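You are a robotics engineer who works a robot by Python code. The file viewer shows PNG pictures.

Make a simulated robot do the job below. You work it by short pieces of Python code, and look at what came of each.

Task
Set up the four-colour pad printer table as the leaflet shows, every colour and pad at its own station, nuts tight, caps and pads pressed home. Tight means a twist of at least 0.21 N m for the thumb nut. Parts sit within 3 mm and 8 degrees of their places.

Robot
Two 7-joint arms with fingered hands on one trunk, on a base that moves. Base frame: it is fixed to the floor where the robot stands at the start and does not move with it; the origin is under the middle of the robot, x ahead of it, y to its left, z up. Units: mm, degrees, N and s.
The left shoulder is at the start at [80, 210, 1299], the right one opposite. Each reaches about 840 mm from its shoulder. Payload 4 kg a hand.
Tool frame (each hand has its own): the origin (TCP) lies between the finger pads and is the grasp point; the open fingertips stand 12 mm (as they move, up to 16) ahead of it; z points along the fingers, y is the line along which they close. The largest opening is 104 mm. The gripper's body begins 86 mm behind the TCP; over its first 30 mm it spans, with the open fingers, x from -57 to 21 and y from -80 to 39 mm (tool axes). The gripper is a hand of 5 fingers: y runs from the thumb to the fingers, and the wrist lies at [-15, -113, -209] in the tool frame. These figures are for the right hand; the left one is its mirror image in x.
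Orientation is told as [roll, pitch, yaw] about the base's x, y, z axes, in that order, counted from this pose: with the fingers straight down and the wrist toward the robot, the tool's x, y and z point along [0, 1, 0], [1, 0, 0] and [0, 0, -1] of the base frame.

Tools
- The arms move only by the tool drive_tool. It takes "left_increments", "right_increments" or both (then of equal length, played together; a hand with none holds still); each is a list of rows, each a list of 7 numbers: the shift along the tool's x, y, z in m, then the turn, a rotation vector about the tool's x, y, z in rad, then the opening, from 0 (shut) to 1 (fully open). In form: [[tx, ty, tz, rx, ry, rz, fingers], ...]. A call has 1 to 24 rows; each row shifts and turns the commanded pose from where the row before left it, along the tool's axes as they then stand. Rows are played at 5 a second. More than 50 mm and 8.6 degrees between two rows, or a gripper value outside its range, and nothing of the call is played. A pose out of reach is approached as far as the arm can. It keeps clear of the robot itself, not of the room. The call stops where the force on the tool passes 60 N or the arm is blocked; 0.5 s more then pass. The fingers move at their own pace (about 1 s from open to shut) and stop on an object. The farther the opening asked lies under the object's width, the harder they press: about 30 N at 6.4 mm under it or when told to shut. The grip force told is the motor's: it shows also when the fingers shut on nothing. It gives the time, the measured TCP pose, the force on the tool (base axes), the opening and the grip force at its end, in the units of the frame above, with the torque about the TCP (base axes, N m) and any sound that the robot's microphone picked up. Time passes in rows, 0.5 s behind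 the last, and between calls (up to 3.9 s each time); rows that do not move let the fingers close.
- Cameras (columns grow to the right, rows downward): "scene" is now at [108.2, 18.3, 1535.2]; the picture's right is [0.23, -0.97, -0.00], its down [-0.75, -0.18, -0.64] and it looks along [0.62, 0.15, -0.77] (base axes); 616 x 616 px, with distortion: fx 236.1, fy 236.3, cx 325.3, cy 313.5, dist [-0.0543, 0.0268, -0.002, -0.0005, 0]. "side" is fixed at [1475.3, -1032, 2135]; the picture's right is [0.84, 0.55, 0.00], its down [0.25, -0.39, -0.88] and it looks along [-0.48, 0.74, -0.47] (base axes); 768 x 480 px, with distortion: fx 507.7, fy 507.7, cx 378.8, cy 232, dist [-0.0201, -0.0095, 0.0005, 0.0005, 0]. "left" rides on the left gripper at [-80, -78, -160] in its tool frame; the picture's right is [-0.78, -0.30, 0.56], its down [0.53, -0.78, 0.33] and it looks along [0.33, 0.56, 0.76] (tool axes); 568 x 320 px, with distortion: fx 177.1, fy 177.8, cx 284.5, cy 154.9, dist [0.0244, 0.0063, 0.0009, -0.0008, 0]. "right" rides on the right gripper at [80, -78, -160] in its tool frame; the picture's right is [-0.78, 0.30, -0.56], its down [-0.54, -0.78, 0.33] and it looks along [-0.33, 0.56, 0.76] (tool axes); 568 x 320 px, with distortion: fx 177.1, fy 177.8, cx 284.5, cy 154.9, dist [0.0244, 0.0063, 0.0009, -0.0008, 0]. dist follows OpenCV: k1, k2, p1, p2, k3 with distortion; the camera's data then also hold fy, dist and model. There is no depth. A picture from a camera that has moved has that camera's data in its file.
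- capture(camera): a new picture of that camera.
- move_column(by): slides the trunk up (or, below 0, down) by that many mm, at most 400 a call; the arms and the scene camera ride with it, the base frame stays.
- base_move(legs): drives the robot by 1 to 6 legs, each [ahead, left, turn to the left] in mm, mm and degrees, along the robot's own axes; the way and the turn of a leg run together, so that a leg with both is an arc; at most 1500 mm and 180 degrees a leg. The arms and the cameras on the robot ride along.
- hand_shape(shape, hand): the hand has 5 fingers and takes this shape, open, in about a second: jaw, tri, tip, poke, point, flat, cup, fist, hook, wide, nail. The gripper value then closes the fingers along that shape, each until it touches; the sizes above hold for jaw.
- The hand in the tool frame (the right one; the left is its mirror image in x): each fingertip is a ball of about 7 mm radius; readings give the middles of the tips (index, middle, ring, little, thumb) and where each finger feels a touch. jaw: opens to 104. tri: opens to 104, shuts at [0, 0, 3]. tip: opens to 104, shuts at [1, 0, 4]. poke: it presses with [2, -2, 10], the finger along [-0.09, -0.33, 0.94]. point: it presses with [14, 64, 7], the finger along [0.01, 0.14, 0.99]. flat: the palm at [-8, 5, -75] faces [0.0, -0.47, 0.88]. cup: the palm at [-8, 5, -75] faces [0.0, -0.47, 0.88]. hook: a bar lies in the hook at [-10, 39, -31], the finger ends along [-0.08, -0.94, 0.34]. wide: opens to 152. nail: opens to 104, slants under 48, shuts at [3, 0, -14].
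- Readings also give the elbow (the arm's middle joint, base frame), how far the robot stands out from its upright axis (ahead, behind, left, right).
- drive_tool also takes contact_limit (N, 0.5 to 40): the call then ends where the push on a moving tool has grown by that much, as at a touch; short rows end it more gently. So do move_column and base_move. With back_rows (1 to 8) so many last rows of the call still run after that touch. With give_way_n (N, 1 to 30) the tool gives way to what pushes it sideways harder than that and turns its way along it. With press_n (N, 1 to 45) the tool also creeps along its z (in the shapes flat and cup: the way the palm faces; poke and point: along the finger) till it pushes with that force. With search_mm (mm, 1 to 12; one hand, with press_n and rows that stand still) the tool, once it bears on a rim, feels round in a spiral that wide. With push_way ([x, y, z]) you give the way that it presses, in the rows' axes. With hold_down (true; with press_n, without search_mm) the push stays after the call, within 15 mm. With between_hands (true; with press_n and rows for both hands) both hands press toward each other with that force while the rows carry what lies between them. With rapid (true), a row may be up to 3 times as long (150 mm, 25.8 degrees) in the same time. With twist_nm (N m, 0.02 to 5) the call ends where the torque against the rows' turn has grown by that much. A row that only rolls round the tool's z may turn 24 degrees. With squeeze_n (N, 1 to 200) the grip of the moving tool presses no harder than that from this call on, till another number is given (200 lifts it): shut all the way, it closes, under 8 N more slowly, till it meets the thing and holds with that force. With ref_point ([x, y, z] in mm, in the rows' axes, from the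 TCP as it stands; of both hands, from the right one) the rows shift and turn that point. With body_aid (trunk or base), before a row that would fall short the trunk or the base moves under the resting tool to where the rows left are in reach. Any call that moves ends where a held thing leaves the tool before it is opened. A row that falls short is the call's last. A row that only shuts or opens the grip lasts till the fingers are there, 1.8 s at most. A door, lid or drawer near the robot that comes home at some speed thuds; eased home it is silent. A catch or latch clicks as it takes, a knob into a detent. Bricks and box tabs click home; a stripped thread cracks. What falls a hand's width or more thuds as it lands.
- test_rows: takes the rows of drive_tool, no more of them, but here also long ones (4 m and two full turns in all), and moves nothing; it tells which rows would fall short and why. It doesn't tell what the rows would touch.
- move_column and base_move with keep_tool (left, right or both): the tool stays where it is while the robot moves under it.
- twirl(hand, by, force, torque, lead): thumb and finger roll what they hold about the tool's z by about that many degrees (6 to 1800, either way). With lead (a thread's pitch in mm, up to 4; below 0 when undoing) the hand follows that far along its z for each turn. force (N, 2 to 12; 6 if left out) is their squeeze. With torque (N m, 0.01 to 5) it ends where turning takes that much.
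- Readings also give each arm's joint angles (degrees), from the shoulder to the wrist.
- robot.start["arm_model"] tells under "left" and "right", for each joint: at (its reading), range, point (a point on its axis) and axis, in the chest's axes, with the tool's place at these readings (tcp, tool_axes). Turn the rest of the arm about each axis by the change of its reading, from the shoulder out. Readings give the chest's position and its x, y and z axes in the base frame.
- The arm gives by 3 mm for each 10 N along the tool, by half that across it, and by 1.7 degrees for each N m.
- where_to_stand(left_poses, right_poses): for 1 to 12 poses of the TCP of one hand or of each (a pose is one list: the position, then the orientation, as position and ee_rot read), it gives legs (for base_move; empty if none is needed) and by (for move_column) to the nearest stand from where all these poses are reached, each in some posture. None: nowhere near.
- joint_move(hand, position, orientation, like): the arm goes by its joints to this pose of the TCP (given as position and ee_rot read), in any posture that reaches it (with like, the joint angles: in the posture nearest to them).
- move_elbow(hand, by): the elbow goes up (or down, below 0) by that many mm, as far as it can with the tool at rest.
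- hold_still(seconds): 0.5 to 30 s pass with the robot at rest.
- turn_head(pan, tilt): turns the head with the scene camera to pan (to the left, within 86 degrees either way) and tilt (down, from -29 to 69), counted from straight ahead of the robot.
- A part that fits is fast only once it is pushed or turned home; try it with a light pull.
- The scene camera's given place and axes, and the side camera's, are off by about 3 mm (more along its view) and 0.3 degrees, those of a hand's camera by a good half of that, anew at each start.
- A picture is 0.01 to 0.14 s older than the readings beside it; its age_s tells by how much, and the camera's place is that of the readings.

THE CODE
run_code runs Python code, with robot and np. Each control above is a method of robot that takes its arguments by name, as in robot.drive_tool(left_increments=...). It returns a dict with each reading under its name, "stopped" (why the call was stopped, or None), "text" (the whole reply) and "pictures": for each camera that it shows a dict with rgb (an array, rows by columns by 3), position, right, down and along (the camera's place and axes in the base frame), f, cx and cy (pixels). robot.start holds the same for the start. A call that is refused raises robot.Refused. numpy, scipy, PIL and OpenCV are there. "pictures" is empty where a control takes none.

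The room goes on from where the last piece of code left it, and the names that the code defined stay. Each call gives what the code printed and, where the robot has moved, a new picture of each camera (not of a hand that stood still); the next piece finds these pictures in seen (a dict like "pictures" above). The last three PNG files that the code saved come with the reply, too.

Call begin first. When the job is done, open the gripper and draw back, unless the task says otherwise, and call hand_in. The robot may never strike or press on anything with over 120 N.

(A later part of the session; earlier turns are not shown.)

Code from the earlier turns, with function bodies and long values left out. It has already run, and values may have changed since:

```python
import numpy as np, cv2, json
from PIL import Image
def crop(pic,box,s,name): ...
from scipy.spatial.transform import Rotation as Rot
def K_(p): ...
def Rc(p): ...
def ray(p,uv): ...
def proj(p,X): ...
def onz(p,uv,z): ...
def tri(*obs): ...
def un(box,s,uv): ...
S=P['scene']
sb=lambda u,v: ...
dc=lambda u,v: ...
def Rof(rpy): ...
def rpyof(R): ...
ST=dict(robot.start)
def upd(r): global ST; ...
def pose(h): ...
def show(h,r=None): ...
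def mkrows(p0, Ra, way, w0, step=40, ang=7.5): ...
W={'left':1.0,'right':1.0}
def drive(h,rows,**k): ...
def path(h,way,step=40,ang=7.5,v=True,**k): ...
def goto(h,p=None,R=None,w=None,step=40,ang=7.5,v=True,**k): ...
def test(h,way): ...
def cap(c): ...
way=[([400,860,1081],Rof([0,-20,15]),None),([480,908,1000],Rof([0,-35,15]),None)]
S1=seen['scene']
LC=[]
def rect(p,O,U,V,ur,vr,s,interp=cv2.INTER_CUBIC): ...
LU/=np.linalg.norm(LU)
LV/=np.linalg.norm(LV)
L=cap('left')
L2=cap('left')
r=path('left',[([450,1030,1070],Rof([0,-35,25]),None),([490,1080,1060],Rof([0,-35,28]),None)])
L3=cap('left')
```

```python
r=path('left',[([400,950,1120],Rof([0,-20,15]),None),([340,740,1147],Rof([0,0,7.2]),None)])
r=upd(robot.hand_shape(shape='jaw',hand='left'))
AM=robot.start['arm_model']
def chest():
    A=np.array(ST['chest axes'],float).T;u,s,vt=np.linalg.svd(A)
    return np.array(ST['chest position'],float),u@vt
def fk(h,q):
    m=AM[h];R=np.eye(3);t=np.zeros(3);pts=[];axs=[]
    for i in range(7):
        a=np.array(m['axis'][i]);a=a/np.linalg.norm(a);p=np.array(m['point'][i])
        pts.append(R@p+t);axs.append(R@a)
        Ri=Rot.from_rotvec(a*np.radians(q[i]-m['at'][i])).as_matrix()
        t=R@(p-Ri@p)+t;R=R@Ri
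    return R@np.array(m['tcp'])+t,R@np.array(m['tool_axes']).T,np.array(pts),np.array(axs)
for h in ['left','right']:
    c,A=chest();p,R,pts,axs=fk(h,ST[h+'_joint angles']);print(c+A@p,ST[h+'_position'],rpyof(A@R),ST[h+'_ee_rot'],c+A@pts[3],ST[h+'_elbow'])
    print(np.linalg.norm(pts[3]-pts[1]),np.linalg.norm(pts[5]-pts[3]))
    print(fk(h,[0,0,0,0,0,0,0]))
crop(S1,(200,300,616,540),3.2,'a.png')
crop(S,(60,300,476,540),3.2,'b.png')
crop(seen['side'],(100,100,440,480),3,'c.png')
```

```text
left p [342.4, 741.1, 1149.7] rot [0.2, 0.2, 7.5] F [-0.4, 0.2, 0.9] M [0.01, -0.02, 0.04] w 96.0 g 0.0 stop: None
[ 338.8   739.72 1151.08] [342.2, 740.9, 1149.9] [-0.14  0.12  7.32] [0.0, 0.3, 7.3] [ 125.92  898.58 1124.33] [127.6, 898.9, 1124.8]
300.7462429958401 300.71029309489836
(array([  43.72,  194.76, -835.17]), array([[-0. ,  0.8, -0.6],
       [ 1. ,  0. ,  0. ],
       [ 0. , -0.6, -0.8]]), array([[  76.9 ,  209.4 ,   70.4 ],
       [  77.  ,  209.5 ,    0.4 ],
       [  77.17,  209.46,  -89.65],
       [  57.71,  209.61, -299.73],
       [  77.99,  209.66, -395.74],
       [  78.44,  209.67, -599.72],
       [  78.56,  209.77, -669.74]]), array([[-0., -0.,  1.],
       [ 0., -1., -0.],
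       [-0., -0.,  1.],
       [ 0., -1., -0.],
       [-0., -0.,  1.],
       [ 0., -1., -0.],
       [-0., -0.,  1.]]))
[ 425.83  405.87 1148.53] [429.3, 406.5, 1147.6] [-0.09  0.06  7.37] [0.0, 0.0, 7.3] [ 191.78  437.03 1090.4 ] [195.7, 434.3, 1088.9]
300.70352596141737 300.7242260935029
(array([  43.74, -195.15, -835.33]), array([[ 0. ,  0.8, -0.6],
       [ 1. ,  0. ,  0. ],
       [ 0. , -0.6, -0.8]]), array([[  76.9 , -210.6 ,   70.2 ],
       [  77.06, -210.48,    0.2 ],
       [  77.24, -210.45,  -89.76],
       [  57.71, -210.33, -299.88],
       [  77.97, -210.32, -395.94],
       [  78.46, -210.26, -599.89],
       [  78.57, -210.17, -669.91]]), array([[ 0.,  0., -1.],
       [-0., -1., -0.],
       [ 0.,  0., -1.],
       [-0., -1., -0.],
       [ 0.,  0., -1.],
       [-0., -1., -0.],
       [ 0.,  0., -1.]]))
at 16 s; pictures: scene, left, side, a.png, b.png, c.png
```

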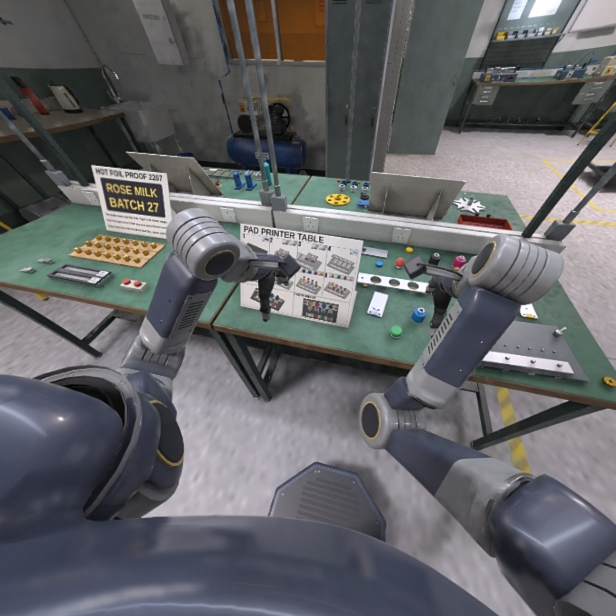

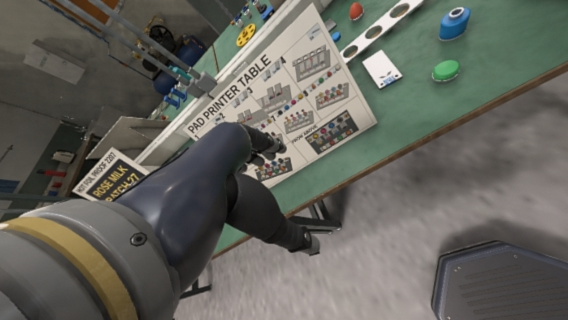

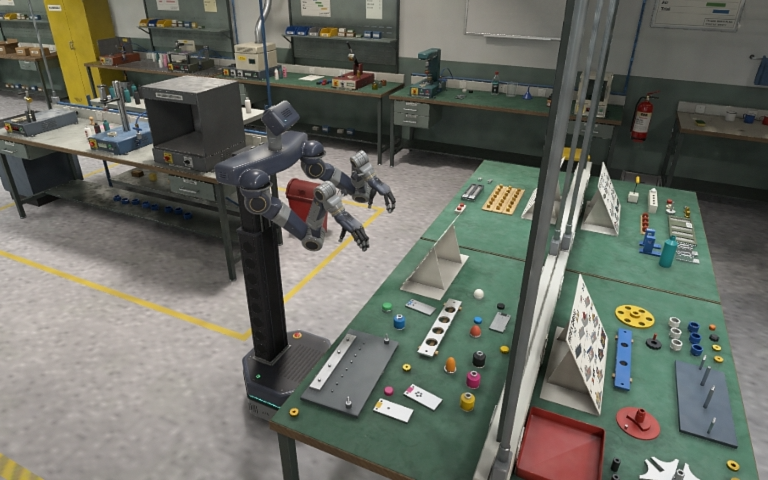

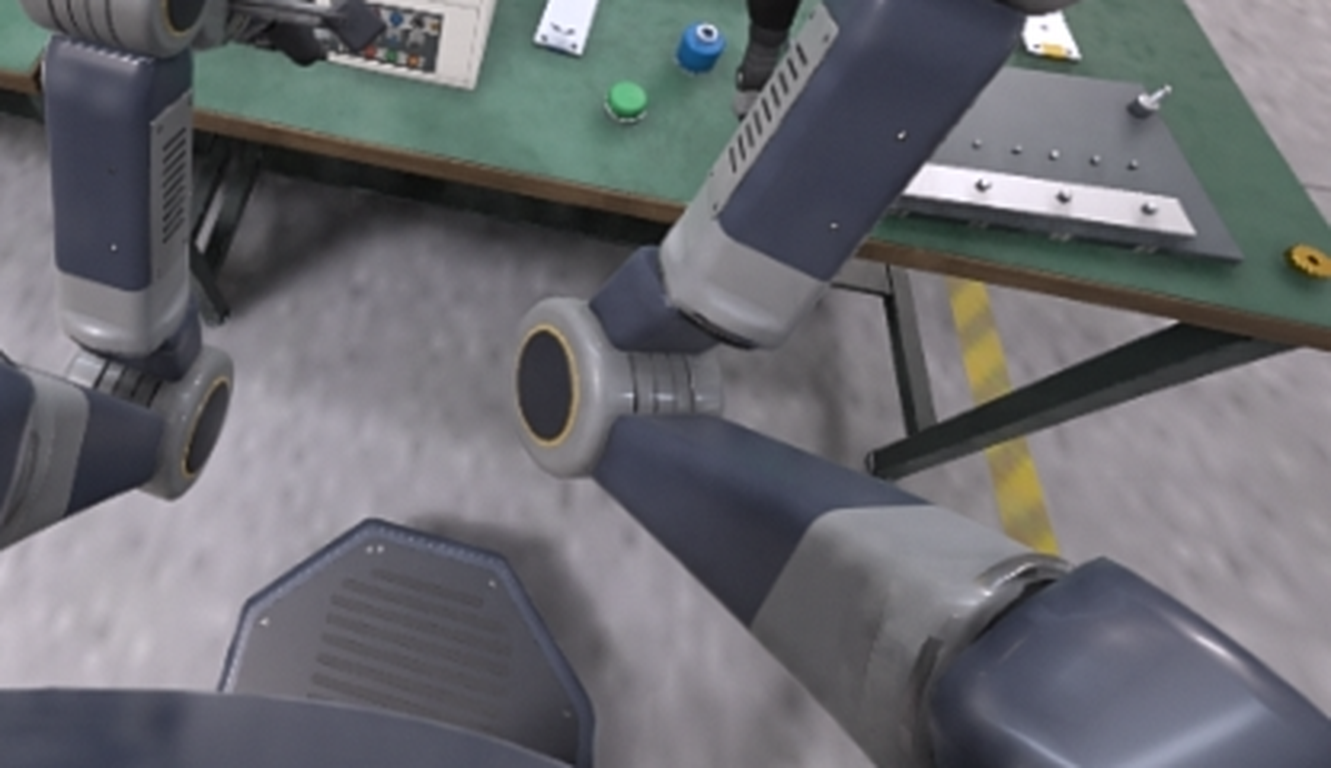

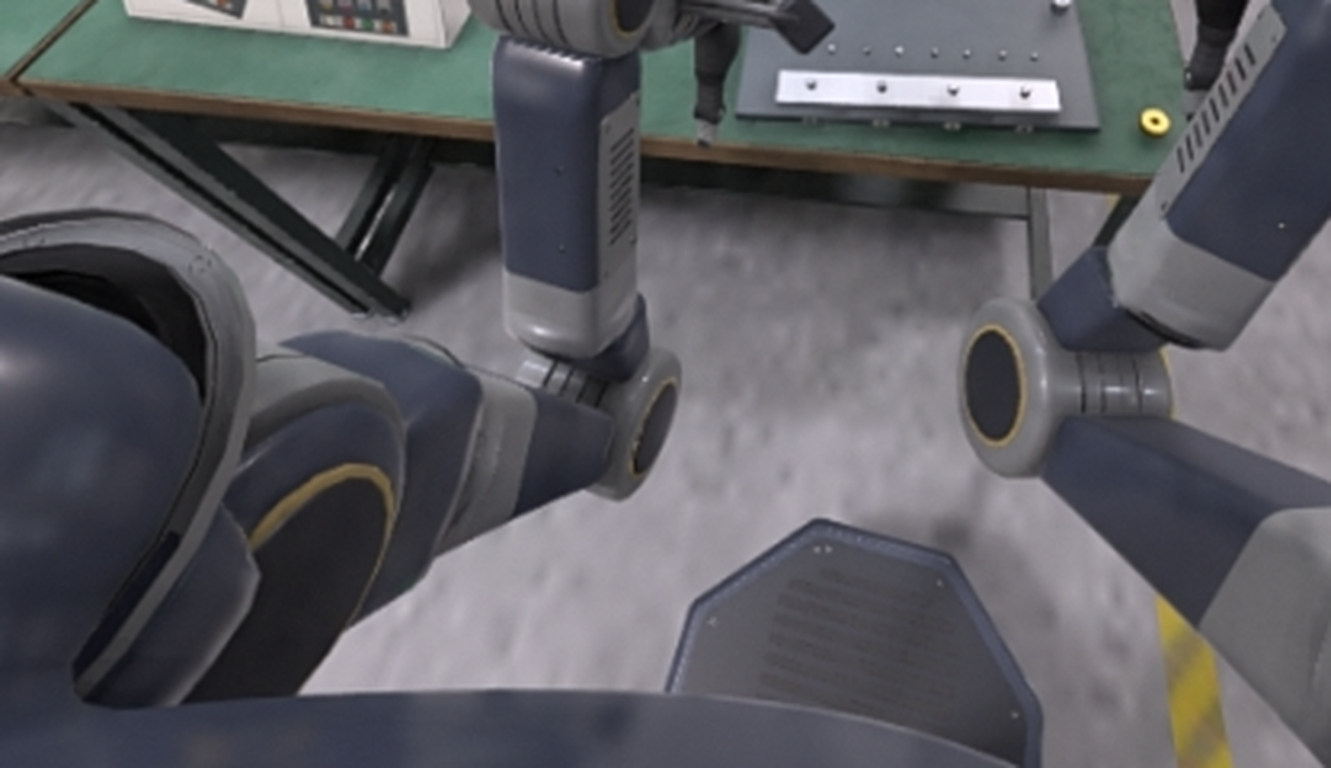

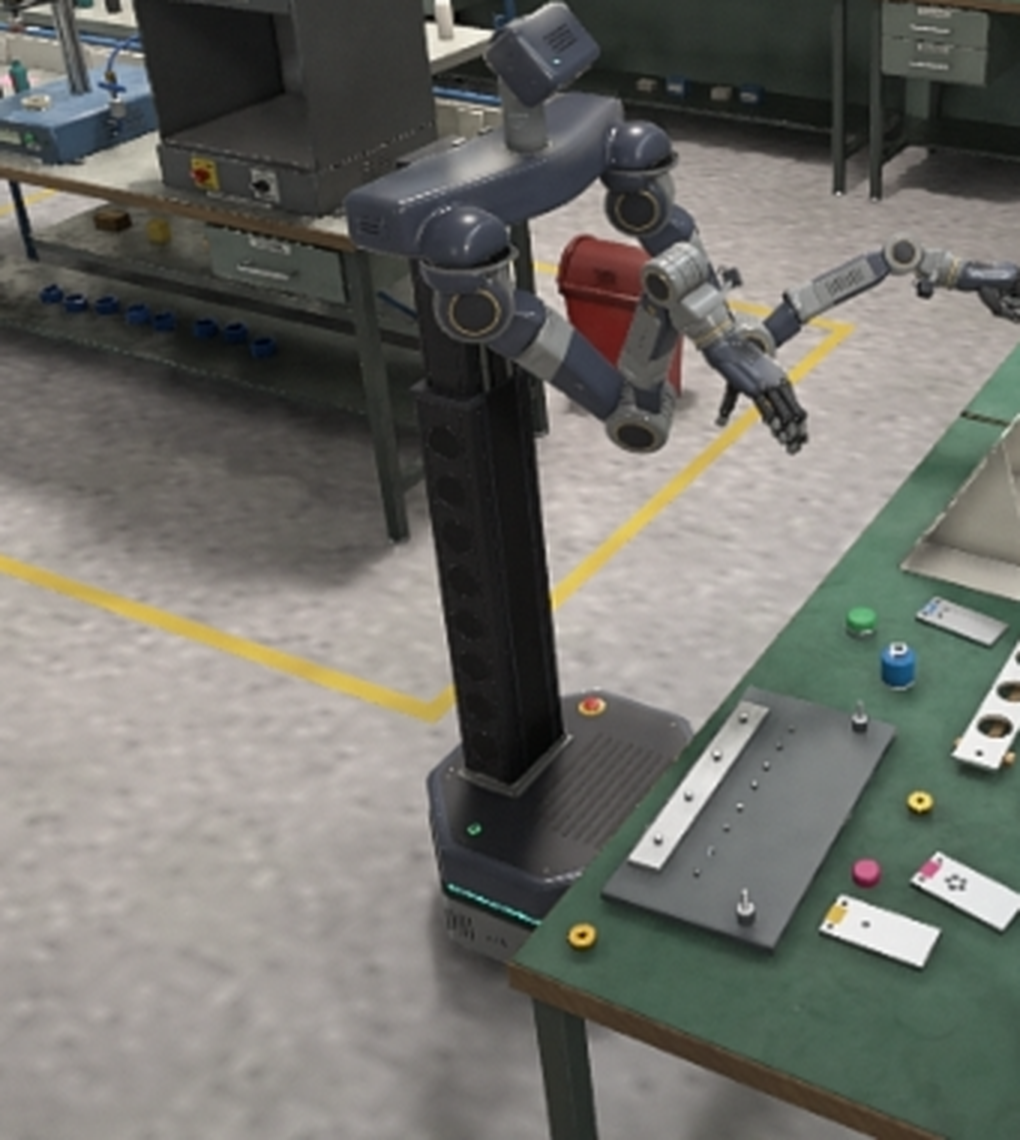

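```python
PICS=[]
def snap(c,tag=''):
    r=robot.capture(camera=c);p=dict(r['pictures'][c]);p['cam']=c;p['tag']=tag
    upd(r)
    if c in('left','right'): p['tp'],p['tR']=pose(c)
    PICS.append(p);p['id']=len(PICS)-1;return p
def rel(p): return p['tR'].T@(p['position']-p['tp']),Rc(p)@p['tR']
r=robot.capture(camera='right');print(r.keys());print(r['text'])
for c in ['left','right','right']:
    p=snap(c);t,R=rel(p);print(c,t,Rot.from_matrix(R).as_rotvec(degrees=True))
r=upd(robot.base_move(legs=[[0,-330,0],[200,0,0]]));print(r['robot x, y, heading'],r['stopped'])
r=upd(robot.turn_head(pan=0,tilt=55))
for c in ['left','right','right']:
    p=snap(c);t,R=rel(p);print(c,t,Rot.from_matrix(R).as_rotvec(degrees=True));show(c)
```

```text
dict_keys(['stopped', 'text', 'taken', 'pictures'])
taken
left [ -79.96  -78.63 -159.69] [ 38.46  38.77 143.72]
right [  80.85  -78.66 -160.8 ] [  38.59  -38.27 -143.52]
right [  80.85  -78.66 -160.8 ] [  38.59  -38.27 -143.52]
[183.6, 168.3, 7.0] None
left [ -79.04  -77.23 -161.26] [ 38.46  38.31 143.64]
left p [585.5, 431.6, 1149.2] rot [-0.1, 0.0, 7.1] F [-0.1, 0.5, -0.3] M [-0.02, 0.02, 0.02] w 96.4 g 0.1 stop: None
right [  78.73  -76.34 -160.1 ] [  38.46  -38.43 -143.52]
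right p [670.0, 97.7, 1147.8] rot [-0.1, 0.1, 6.9] F [0.0, 0.7, 1.0] M [0.0, 0.01, 0.05] w 103.4 g 0.0 stop: None
right [  78.73  -76.34 -160.2 ] [  38.46  -38.43 -143.52]
right p [670.0, 97.7, 1147.8] rot [-0.1, 0.1, 6.9] F [0.0, 0.7, 1.0] M [0.0, 0.01, 0.05] w 103.4 g 0.0 stop: None
at 22 s; pictures: scene, right, left, side
```

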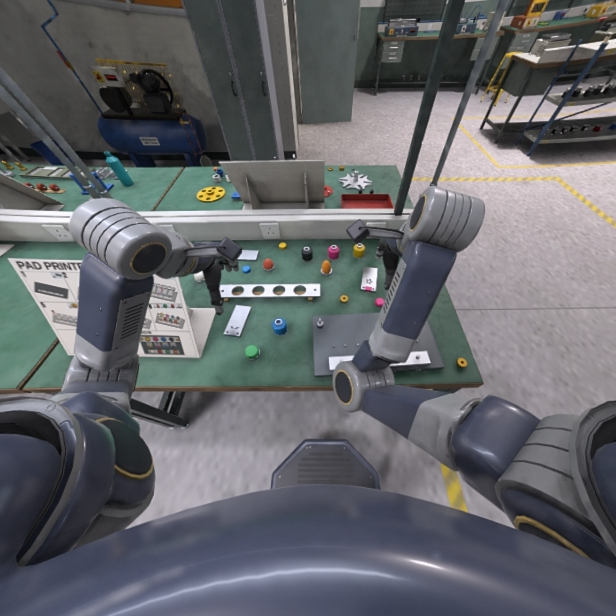

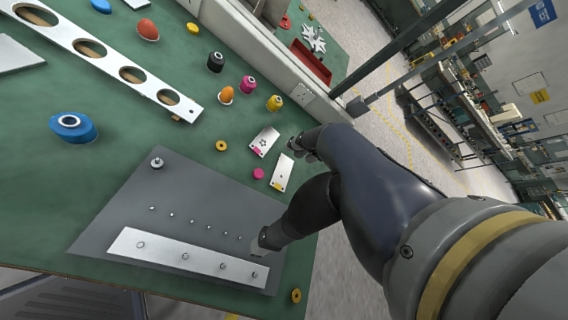

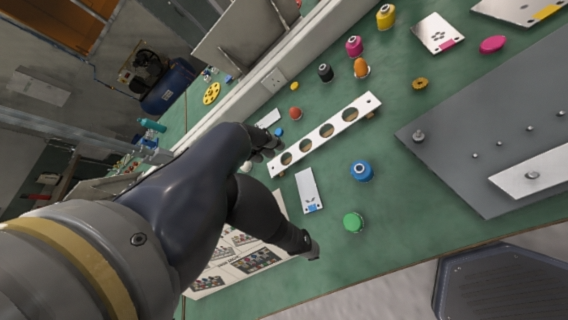

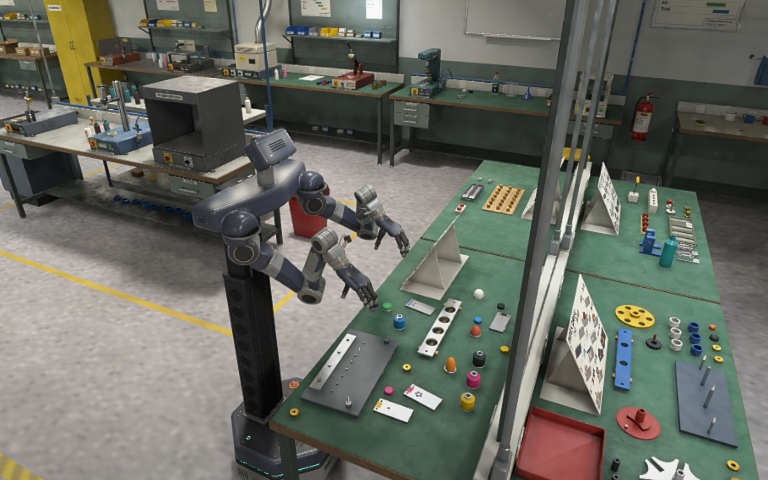

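```python
def yawR(y,pitch=0): return Rof([0,pitch,y])
def campose(h,C,R):
    off=np.array([80,-78,-160.]) if h=='right' else np.array([-80,-78,-160.])
    return np.array(C,float)-R@off
way=[(campose('right',[640,60,1140],yawR(10)),yawR(10),None)]
test('right',way)
r=path('right',way);print(r['right_joint angles'],r['right_elbow'])
snap('right','s1')
for C,y in [([640,-60,1130],10),([650,170,1130],10),([660,160,1130],55),([660,20,1130],55)]:
    r=goto('right',campose('right',C,yawR(y)),yawR(y));print(r['right_joint angles'],r['right_elbow'])
    p=snap('right','s');print(p['id'],p['position'],rel(p)[0])
def sheet(ids,name='a.png',s=1.4,cols=2):
    ims=[cv2.resize(PICS[i]['rgb'] if isinstance(i,(int,np.integer)) else i,None,fx=s,fy=s,interpolation=cv2.INTER_CUBIC) for i in ids]
    while len(ims)%cols: ims.append(np.zeros_like(ims[0]))
    Image.fromarray(np.vstack([np.hstack(ims[i:i+cols]) for i in range(0,len(ims),cols)])).save(name)
sheet(range(6,11))
```

```text
every row is in reach
right fingertips at the last pose, as now bent (base frame): [[786.0, 10.0, 976.0], [790.0, -7.0, 975.0], [793.0, -24.0, 979.0], [794.0, -39.0, 998.0], [672.0, -17.0, 977.0]]
right p [730.4, -6.2, 981.1] rot [-0.1, 0.0, 9.9] F [-0.2, -0.1, -0.2] M [-0.03, -0.03, -0.02] w 103.8 g 0.0 stop: None
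[-27.4, 28.0, 46.4, 101.6, -5.4, -86.6, -26.0] [386.7, 52.9, 1025.2]
right p [731.9, -125.7, 970.7] rot [0.2, 0.0, 10.1] F [0.1, -0.4, -0.1] M [0.0, -0.04, -0.01] w 103.8 g 0.0 stop: None
[-8.4, 32.8, 50.5, 95.1, 1.3, -90.1, -46.0] [432.6, 23.9, 1037.2]
7 [ 640.7  -60.9 1131.9] [  80.35  -78.42 -160.92]
right p [738.5, 108.7, 969.6] rot [0.1, 0.0, 10.0] F [0.9, 0.0, -0.7] M [0.0, -0.03, 0.0] w 103.8 g 0.0 stop: None
[-40.2, 29.1, 40.5, 95.1, -15.0, -79.8, -8.2] [368.1, 75.8, 1030.4]
8 [ 649.2  172.6 1129. ] [  78.71  -76.85 -159.26]
right p [774.1, 174.1, 966.5] rot [-0.2, 0.0, 55.2] F [0.8, 0.3, 0.1] M [-0.05, 0.0, 0.0] w 103.8 g 0.1 stop: None
[-26.7, 42.3, 34.3, 73.2, 6.4, -86.0, -52.2] [437.0, 83.7, 1066.6]
9 [ 662.5  157.1 1128.2] [  81.37  -77.65 -161.99]
right p [767.8, 36.6, 970.9] rot [0.2, 0.2, 55.0] F [-0.3, 0.4, 0.1] M [0.0, 0.01, 0.0] w 103.8 g 0.0 stop: None
[-11.9, 41.0, 37.9, 77.4, 10.6, -97.8, -66.9] [459.2, 41.8, 1061.2]
10 [ 658.5   19.2 1132.5] [  80.12  -77.51 -161.05]
at 34 s; pictures: scene, right, side, a.png
```

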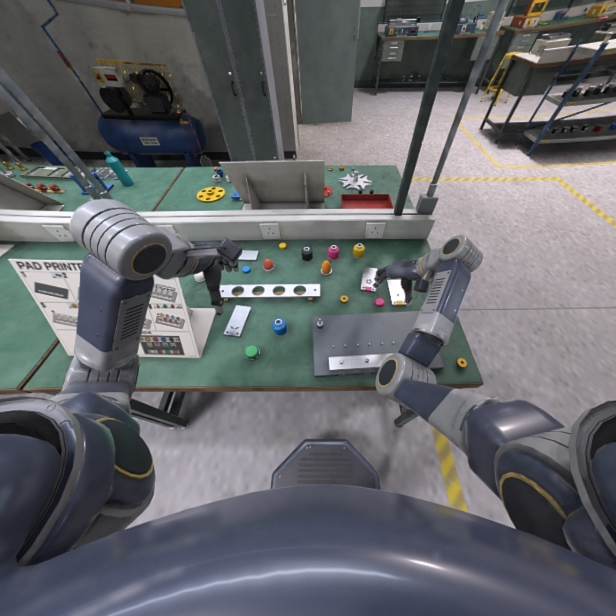

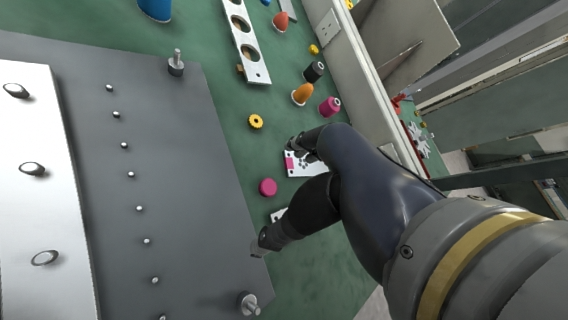

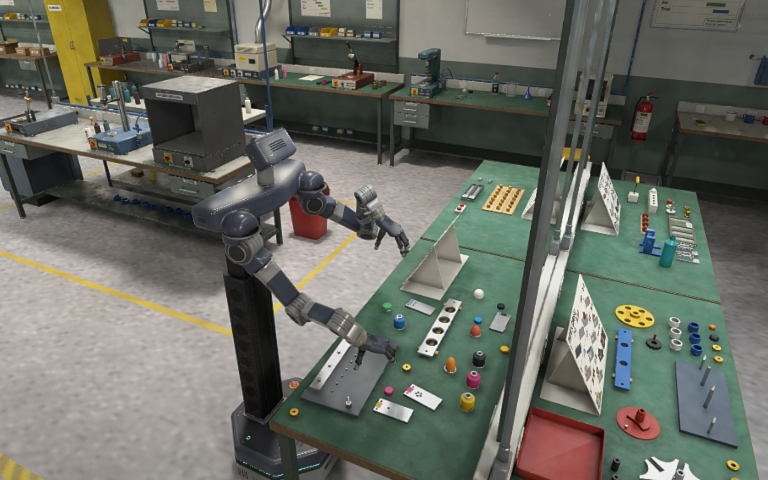

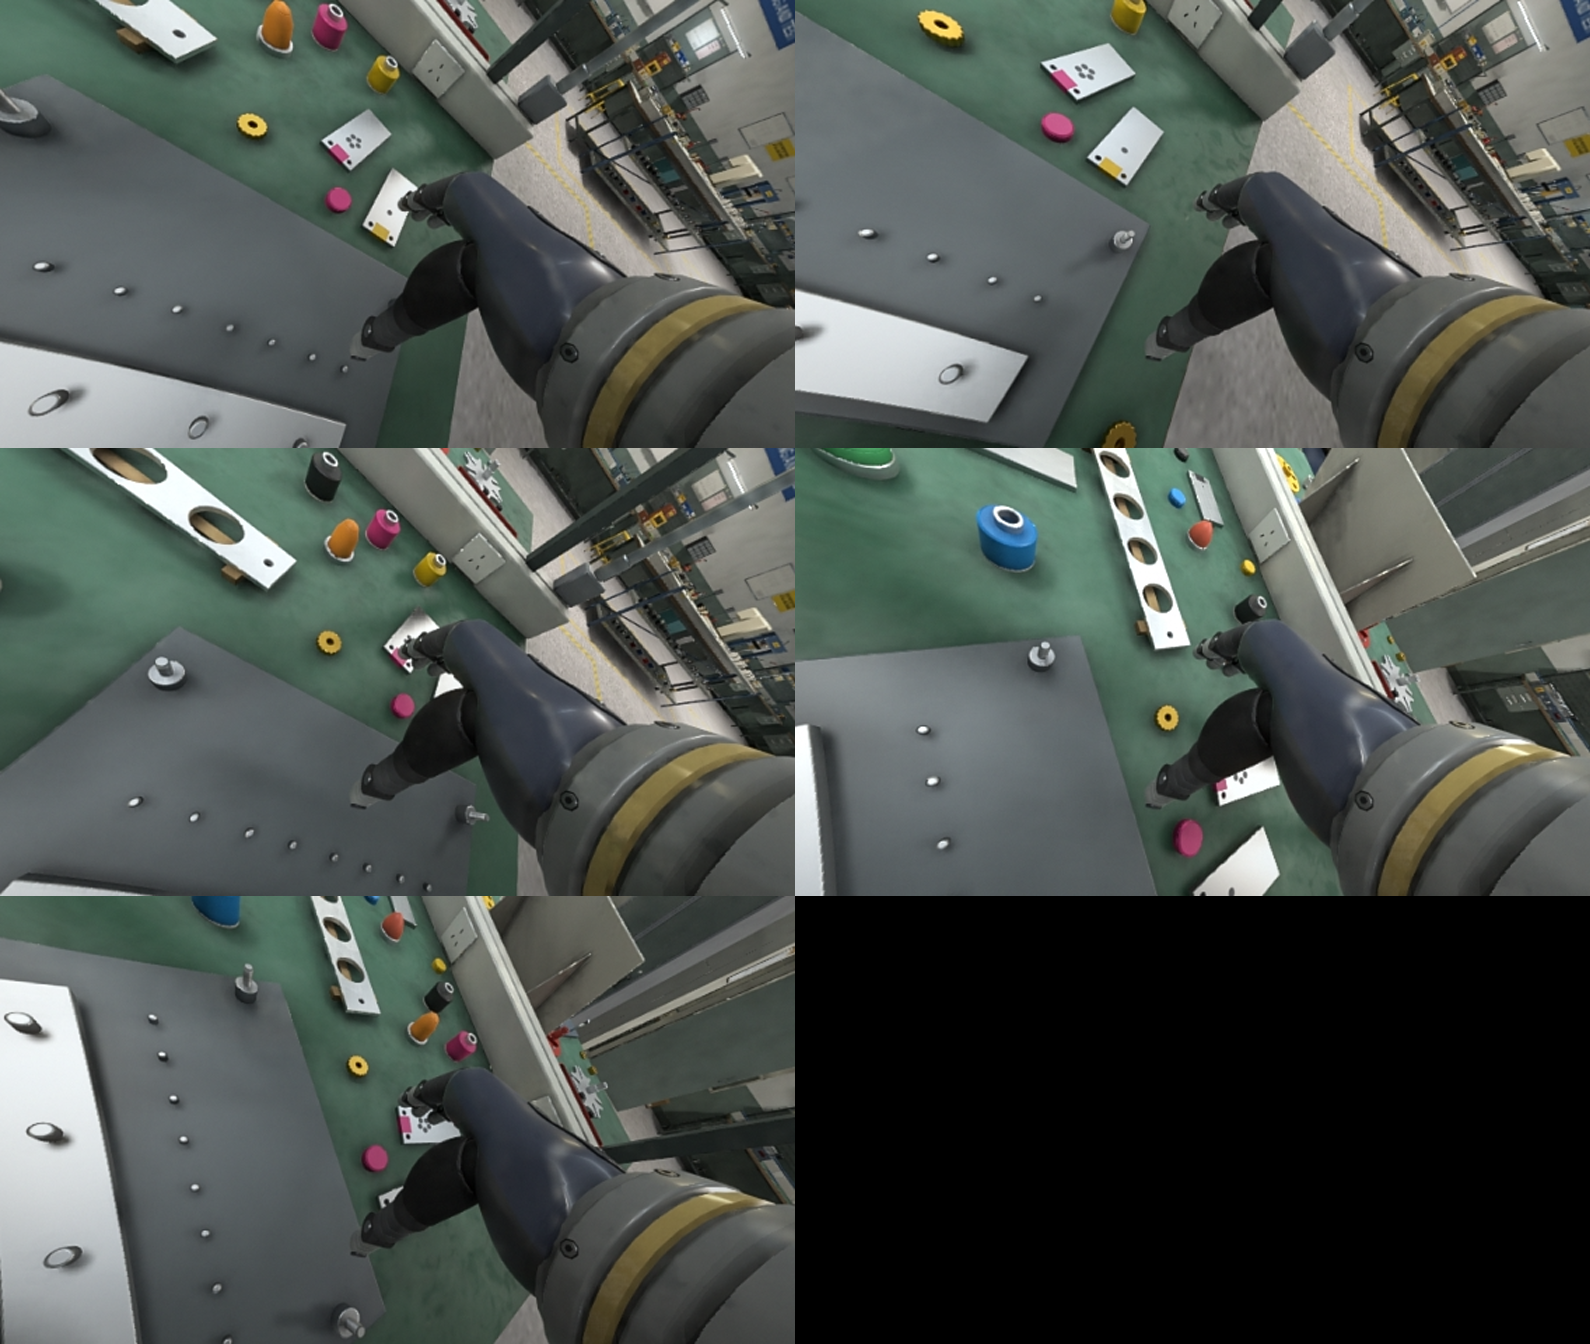

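```python
def integ(p,R,rows):
    p=p.copy()
    for r in rows:
        p=p+R@np.array(r[:3])*1000;R=R@Rot.from_rotvec(r[3:6]).as_matrix()
    return p,R
CAMREL={'right':None}
Rr=np.array([rel(p)[1] for p in PICS if p['cam']=='right']);tr=np.array([rel(p)[0] for p in PICS if p['cam']=='right'])
print(tr.mean(0),tr.std(0),Rot.from_matrix(Rr).mean().as_matrix().round(4).tolist())
cp,cR=pose('right')
for C,y,pt in [([700,0,1130],100,0),([690,-90,1120],100,0),([680,130,1120],100,0),([800,20,1130],100,0),([680,40,1180],70,0),([620,0,1110],30,15),([600,80,1130],10,-15),([660,60,1130],-35,0),([640,170,1130],-35,0),([620,40,1140],10,0)]:
    R=yawR(y,pt);t=campose('right',C,R)
    rows=mkrows(cp,cR,[(t,R,None)],1.0)
    tt=robot.test_rows(right_increments=rows)
    if 'every row' not in tt['text']: print('skip',C,y,tt['text']);continue
    r=drive('right',rows);cp,cR=integ(cp,cR,rows)
    p=snap('right','s');print(p['id'],'tcp err',p['tp']-t,Rot.from_matrix(p['tR']@R.T).as_rotvec(degrees=True),'cam err',p['position']-C,rel(p)[0],r['right_joint angles'],r['stopped'])
sheet(range(11,len(PICS)),s=1.0,cols=3)
```

```text
[  80.01  -77.65 -160.72] [0.97 0.9  0.74] [[-0.7753, 0.2975, -0.5571], [-0.5357, -0.7769, 0.3308], [-0.3344, 0.5549, 0.7617]]
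11 tcp err [ 0.06  1.99 -1.5 ] [ 0.02 -0.1   0.1 ] cam err [-1.3  2.  -0.3] [  81.19  -77.62 -161.34] [-6.4, 53.2, 27.4, 51.8, 15.4, -109.3, -98.3] None
12 tcp err [-1.14  1.49  0.  ] [ 0.03 -0.2  -0.1 ] cam err [-1.4  1.7  0.6] [  79.52  -77.89 -160.88] [4.0, 51.3, 26.4, 52.9, 15.4, -114.8, -106.8] None
13 tcp err [ 0.96  4.39 -1.6 ] [-0.06 -0.21 -0.1 ] cam err [0.  5.3 0.7] [  80.09  -77.36 -162.45] [-20.7, 52.7, 26.0, 50.5, 16.9, -98.6, -86.3] None
skip [800, 20, 1130] 100 right hand would fall short: row 5 (row 5: joint 4 at its end (1 is at the shoulder); short by 35.0 mm and 0.0 degrees; no clear posture reaches the last pose from here; it does with the base 100.0 mm ahead and 0.0 to the left; it does with the tool turned by [5.0, -30.0, 0.0] degrees about the base axes; with body_aid the robot looks for a place from which the rows are in reach)
right fingertips at the last pose, as now bent (base frame): [[848.0, 169.0, 968.0], [865.0, 172.0, 967.0], [882.0, 175.0, 971.0], [897.0, 176.0, 990.0], [874.0, 54.0, 968.0]]
14 tcp err [-1.15  2.07 -1.6 ] [ 0.07  0.19 -0.1 ] cam err [-1.4  3.1 -0.4] [  81.01  -77.25 -160.92] [-11.8, 50.9, 32.6, 69.2, 11.5, -104.7, -71.4] None
15 tcp err [-1.39  2.52 -1.66] [ 0.43  0.02 -0.2 ] cam err [-1.2  2.3 -0.3] [  80.79  -77.87 -161.01] [-13.2, 28.6, 40.6, 92.5, -1.3, -100.0, -49.4] None
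16 tcp err [-1.47  2.21  0.56] [-0.11  0.08 -0.23] cam err [-0.4  3.3  1.9] [  80.2   -77.   -161.05] [-35.5, 13.5, 45.4, 110.8, 3.5, -69.8, -16.1] None
17 tcp err [-1.71  2.07  0.2 ] [ 0.16 -0.11 -0.1 ] cam err [-3.1  0.8  2.6] [  78.59  -78.55 -162.13] [-41.8, 17.8, 49.0, 110.3, -31.9, -87.5, 23.8] None
18 tcp err [-0.11  2.27 -0.1 ] [-0.06 -0.08 -0.1 ] cam err [-0.5  2.4  1.6] [  79.74  -78.25 -161.84] [-55.2, 19.0, 39.9, 106.8, -42.4, -94.9, 42.6] None
19 tcp err [-0.41  1.24 -0.2 ] [ 0.08  0.12 -0.  ] cam err [-1.3  2.2  1.6] [  81.38  -79.   -161.52] [-26.0, 24.2, 47.1, 105.6, -1.6, -88.6, -27.2] None
at 54 s; pictures: scene, right, side, a.png
```

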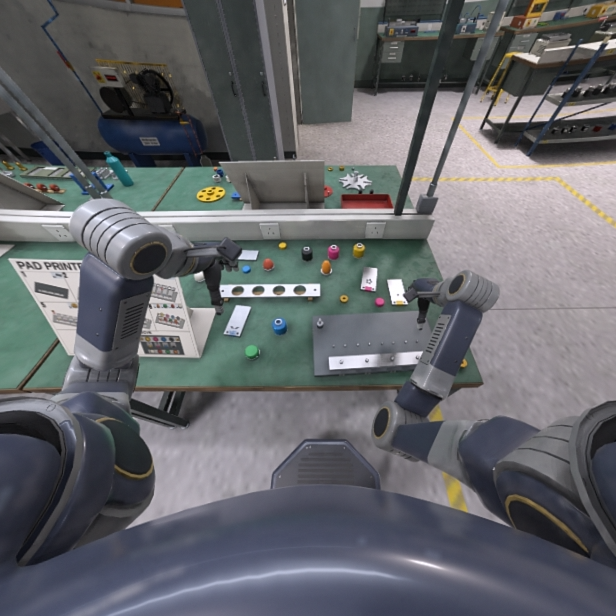

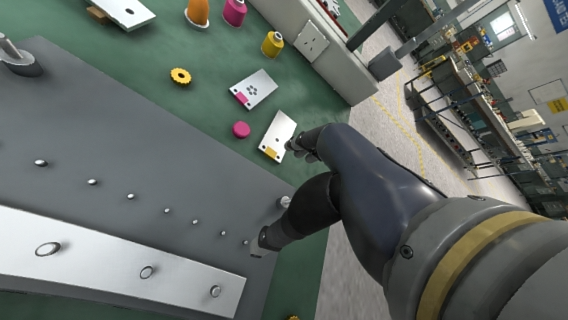

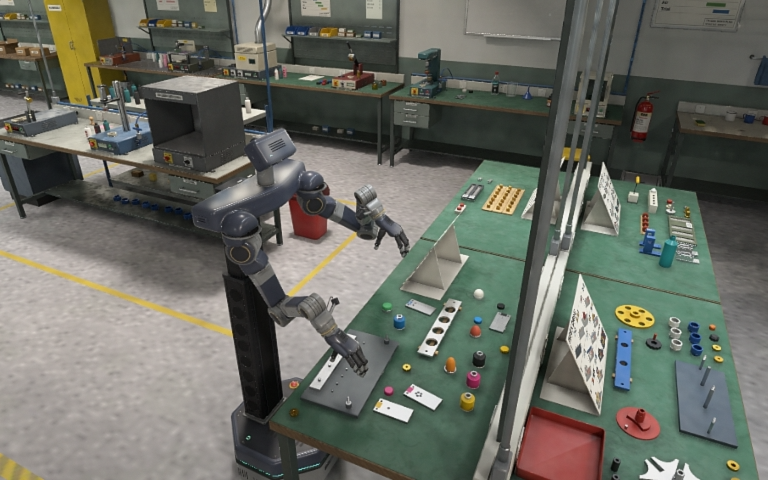

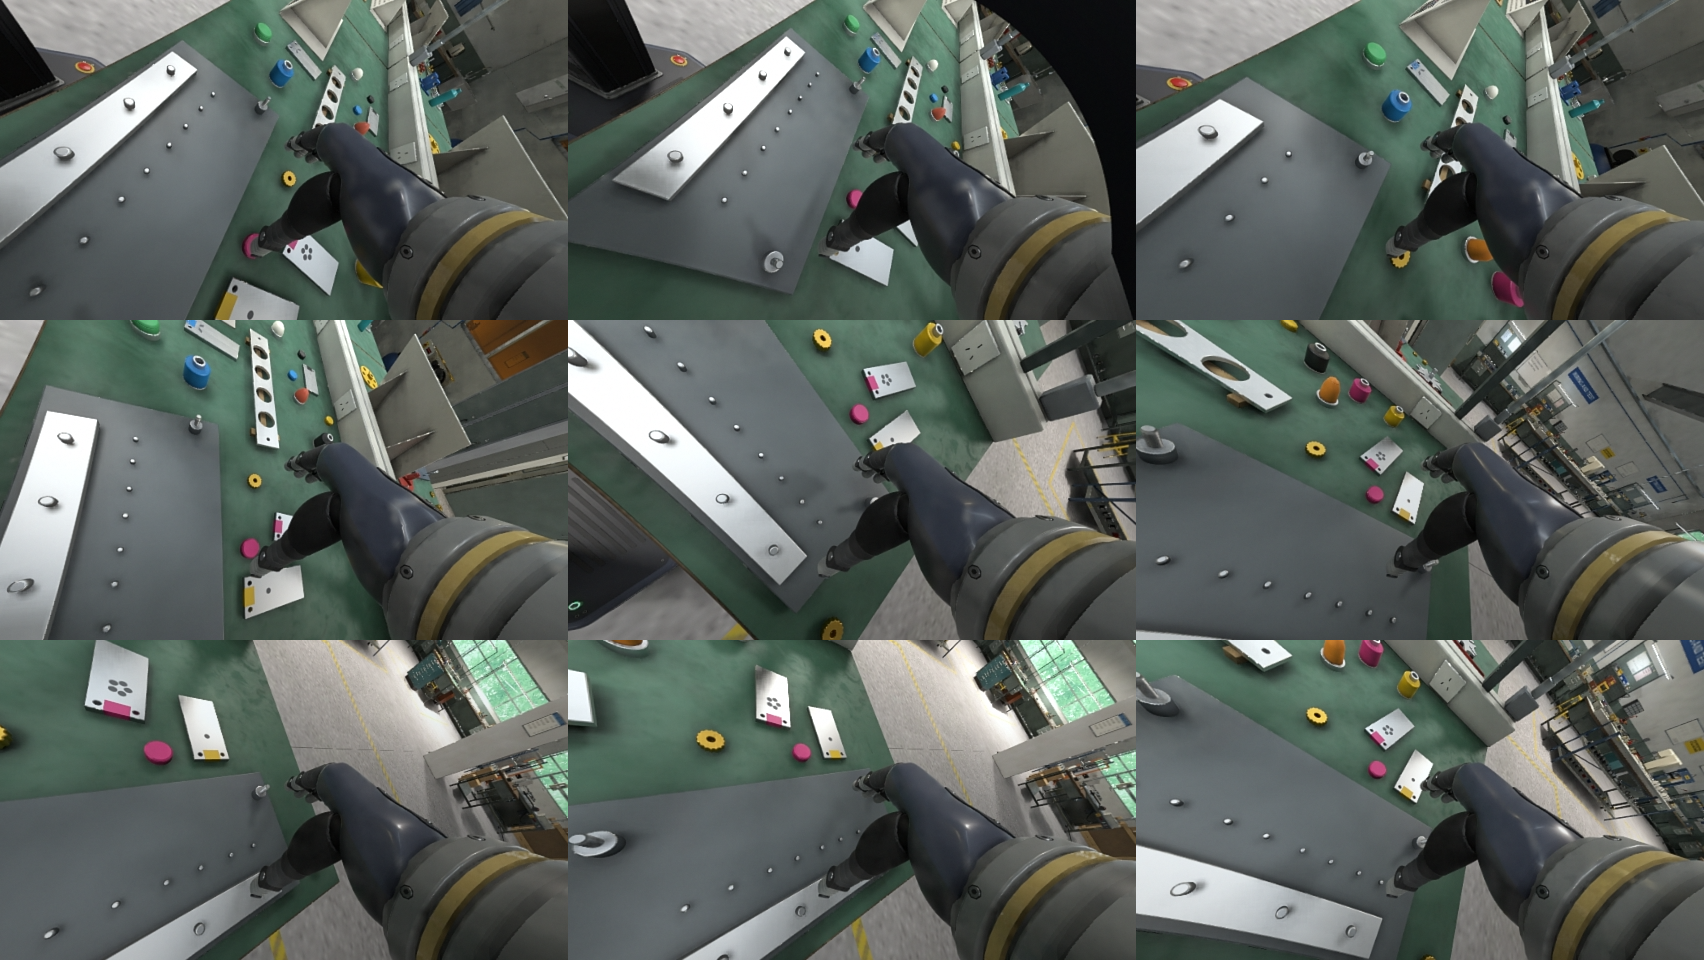

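```python
CMD={'right':(cp+np.array([-0.7,2.3,-0.5]),cR),'left':pose('left')}
CMDS={}
for i,(C,y,pt) in zip(range(11,20),[([700,0,1130],100,0),([690,-90,1120],100,0),([680,130,1120],100,0),([680,40,1180],70,0),([620,0,1110],30,15),([600,80,1130],10,-15),([660,60,1130],-35,0),([640,170,1130],-35,0),([620,40,1140],10,0)]):
    R=yawR(y,pt);PICS[i]['cp']=campose('right',C,R)+np.array([-0.7,2.3,-0.5]);PICS[i]['cR']=R
from PIL import ImageDraw
def top(p,z,xr,yr,s=3,grid=20,pts=None,curves=None):
    # picture: up = +x, left = +y
    im=rect(p,[xr[1],yr[1],z],[0,-1,0],[-1,0,0],(0,yr[1]-yr[0]),(0,xr[1]-xr[0]),s)
    im=Image.fromarray(im);d=ImageDraw.Draw(im)
    f=lambda x,y:((yr[1]-y)*s,(xr[1]-x)*s)
    if grid:
        for x in range(int(np.ceil(xr[0]/grid)*grid),int(xr[1])+1,grid):
            d.line([f(x,yr[1]),f(x,yr[1]-8/s)],fill=(255,255,0));d.text((10,f(x,0)[1]-5),str(x),fill=(255,255,0))
            for y in range(int(np.ceil(yr[0]/grid)*grid),int(yr[1])+1,grid):
                u,v=f(x,y);d.ellipse([u-1,v-1,u+1,v+1],fill=(255,0,0))
        for y in range(int(np.ceil(yr[0]/grid)*grid),int(yr[1])+1,grid):
            d.text((f(0,y)[0]-8,2),str(y),fill=(255,255,0))
    if curves is not None:
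        for c in curves:
            c=np.array(c);t=(z-p['position'][2])/(c[:,2]-p['position'][2]);c=p['position']+(c-p['position'])*t[:,None]
            for q in c:
                u,v=f(q[0],q[1]);d.point([u,v],fill=(0,255,255))
    return np.array(im)
def save(im,n='a.png'): Image.fromarray(im).save(n)
save(top(PICS[14],875,(500,960),(-220,280),3),'a.png')
save(top(PICS[19],875,(500,960),(-220,280),3),'b.png')
```

```text
at 54 s; pictures: a.png, b.png
```

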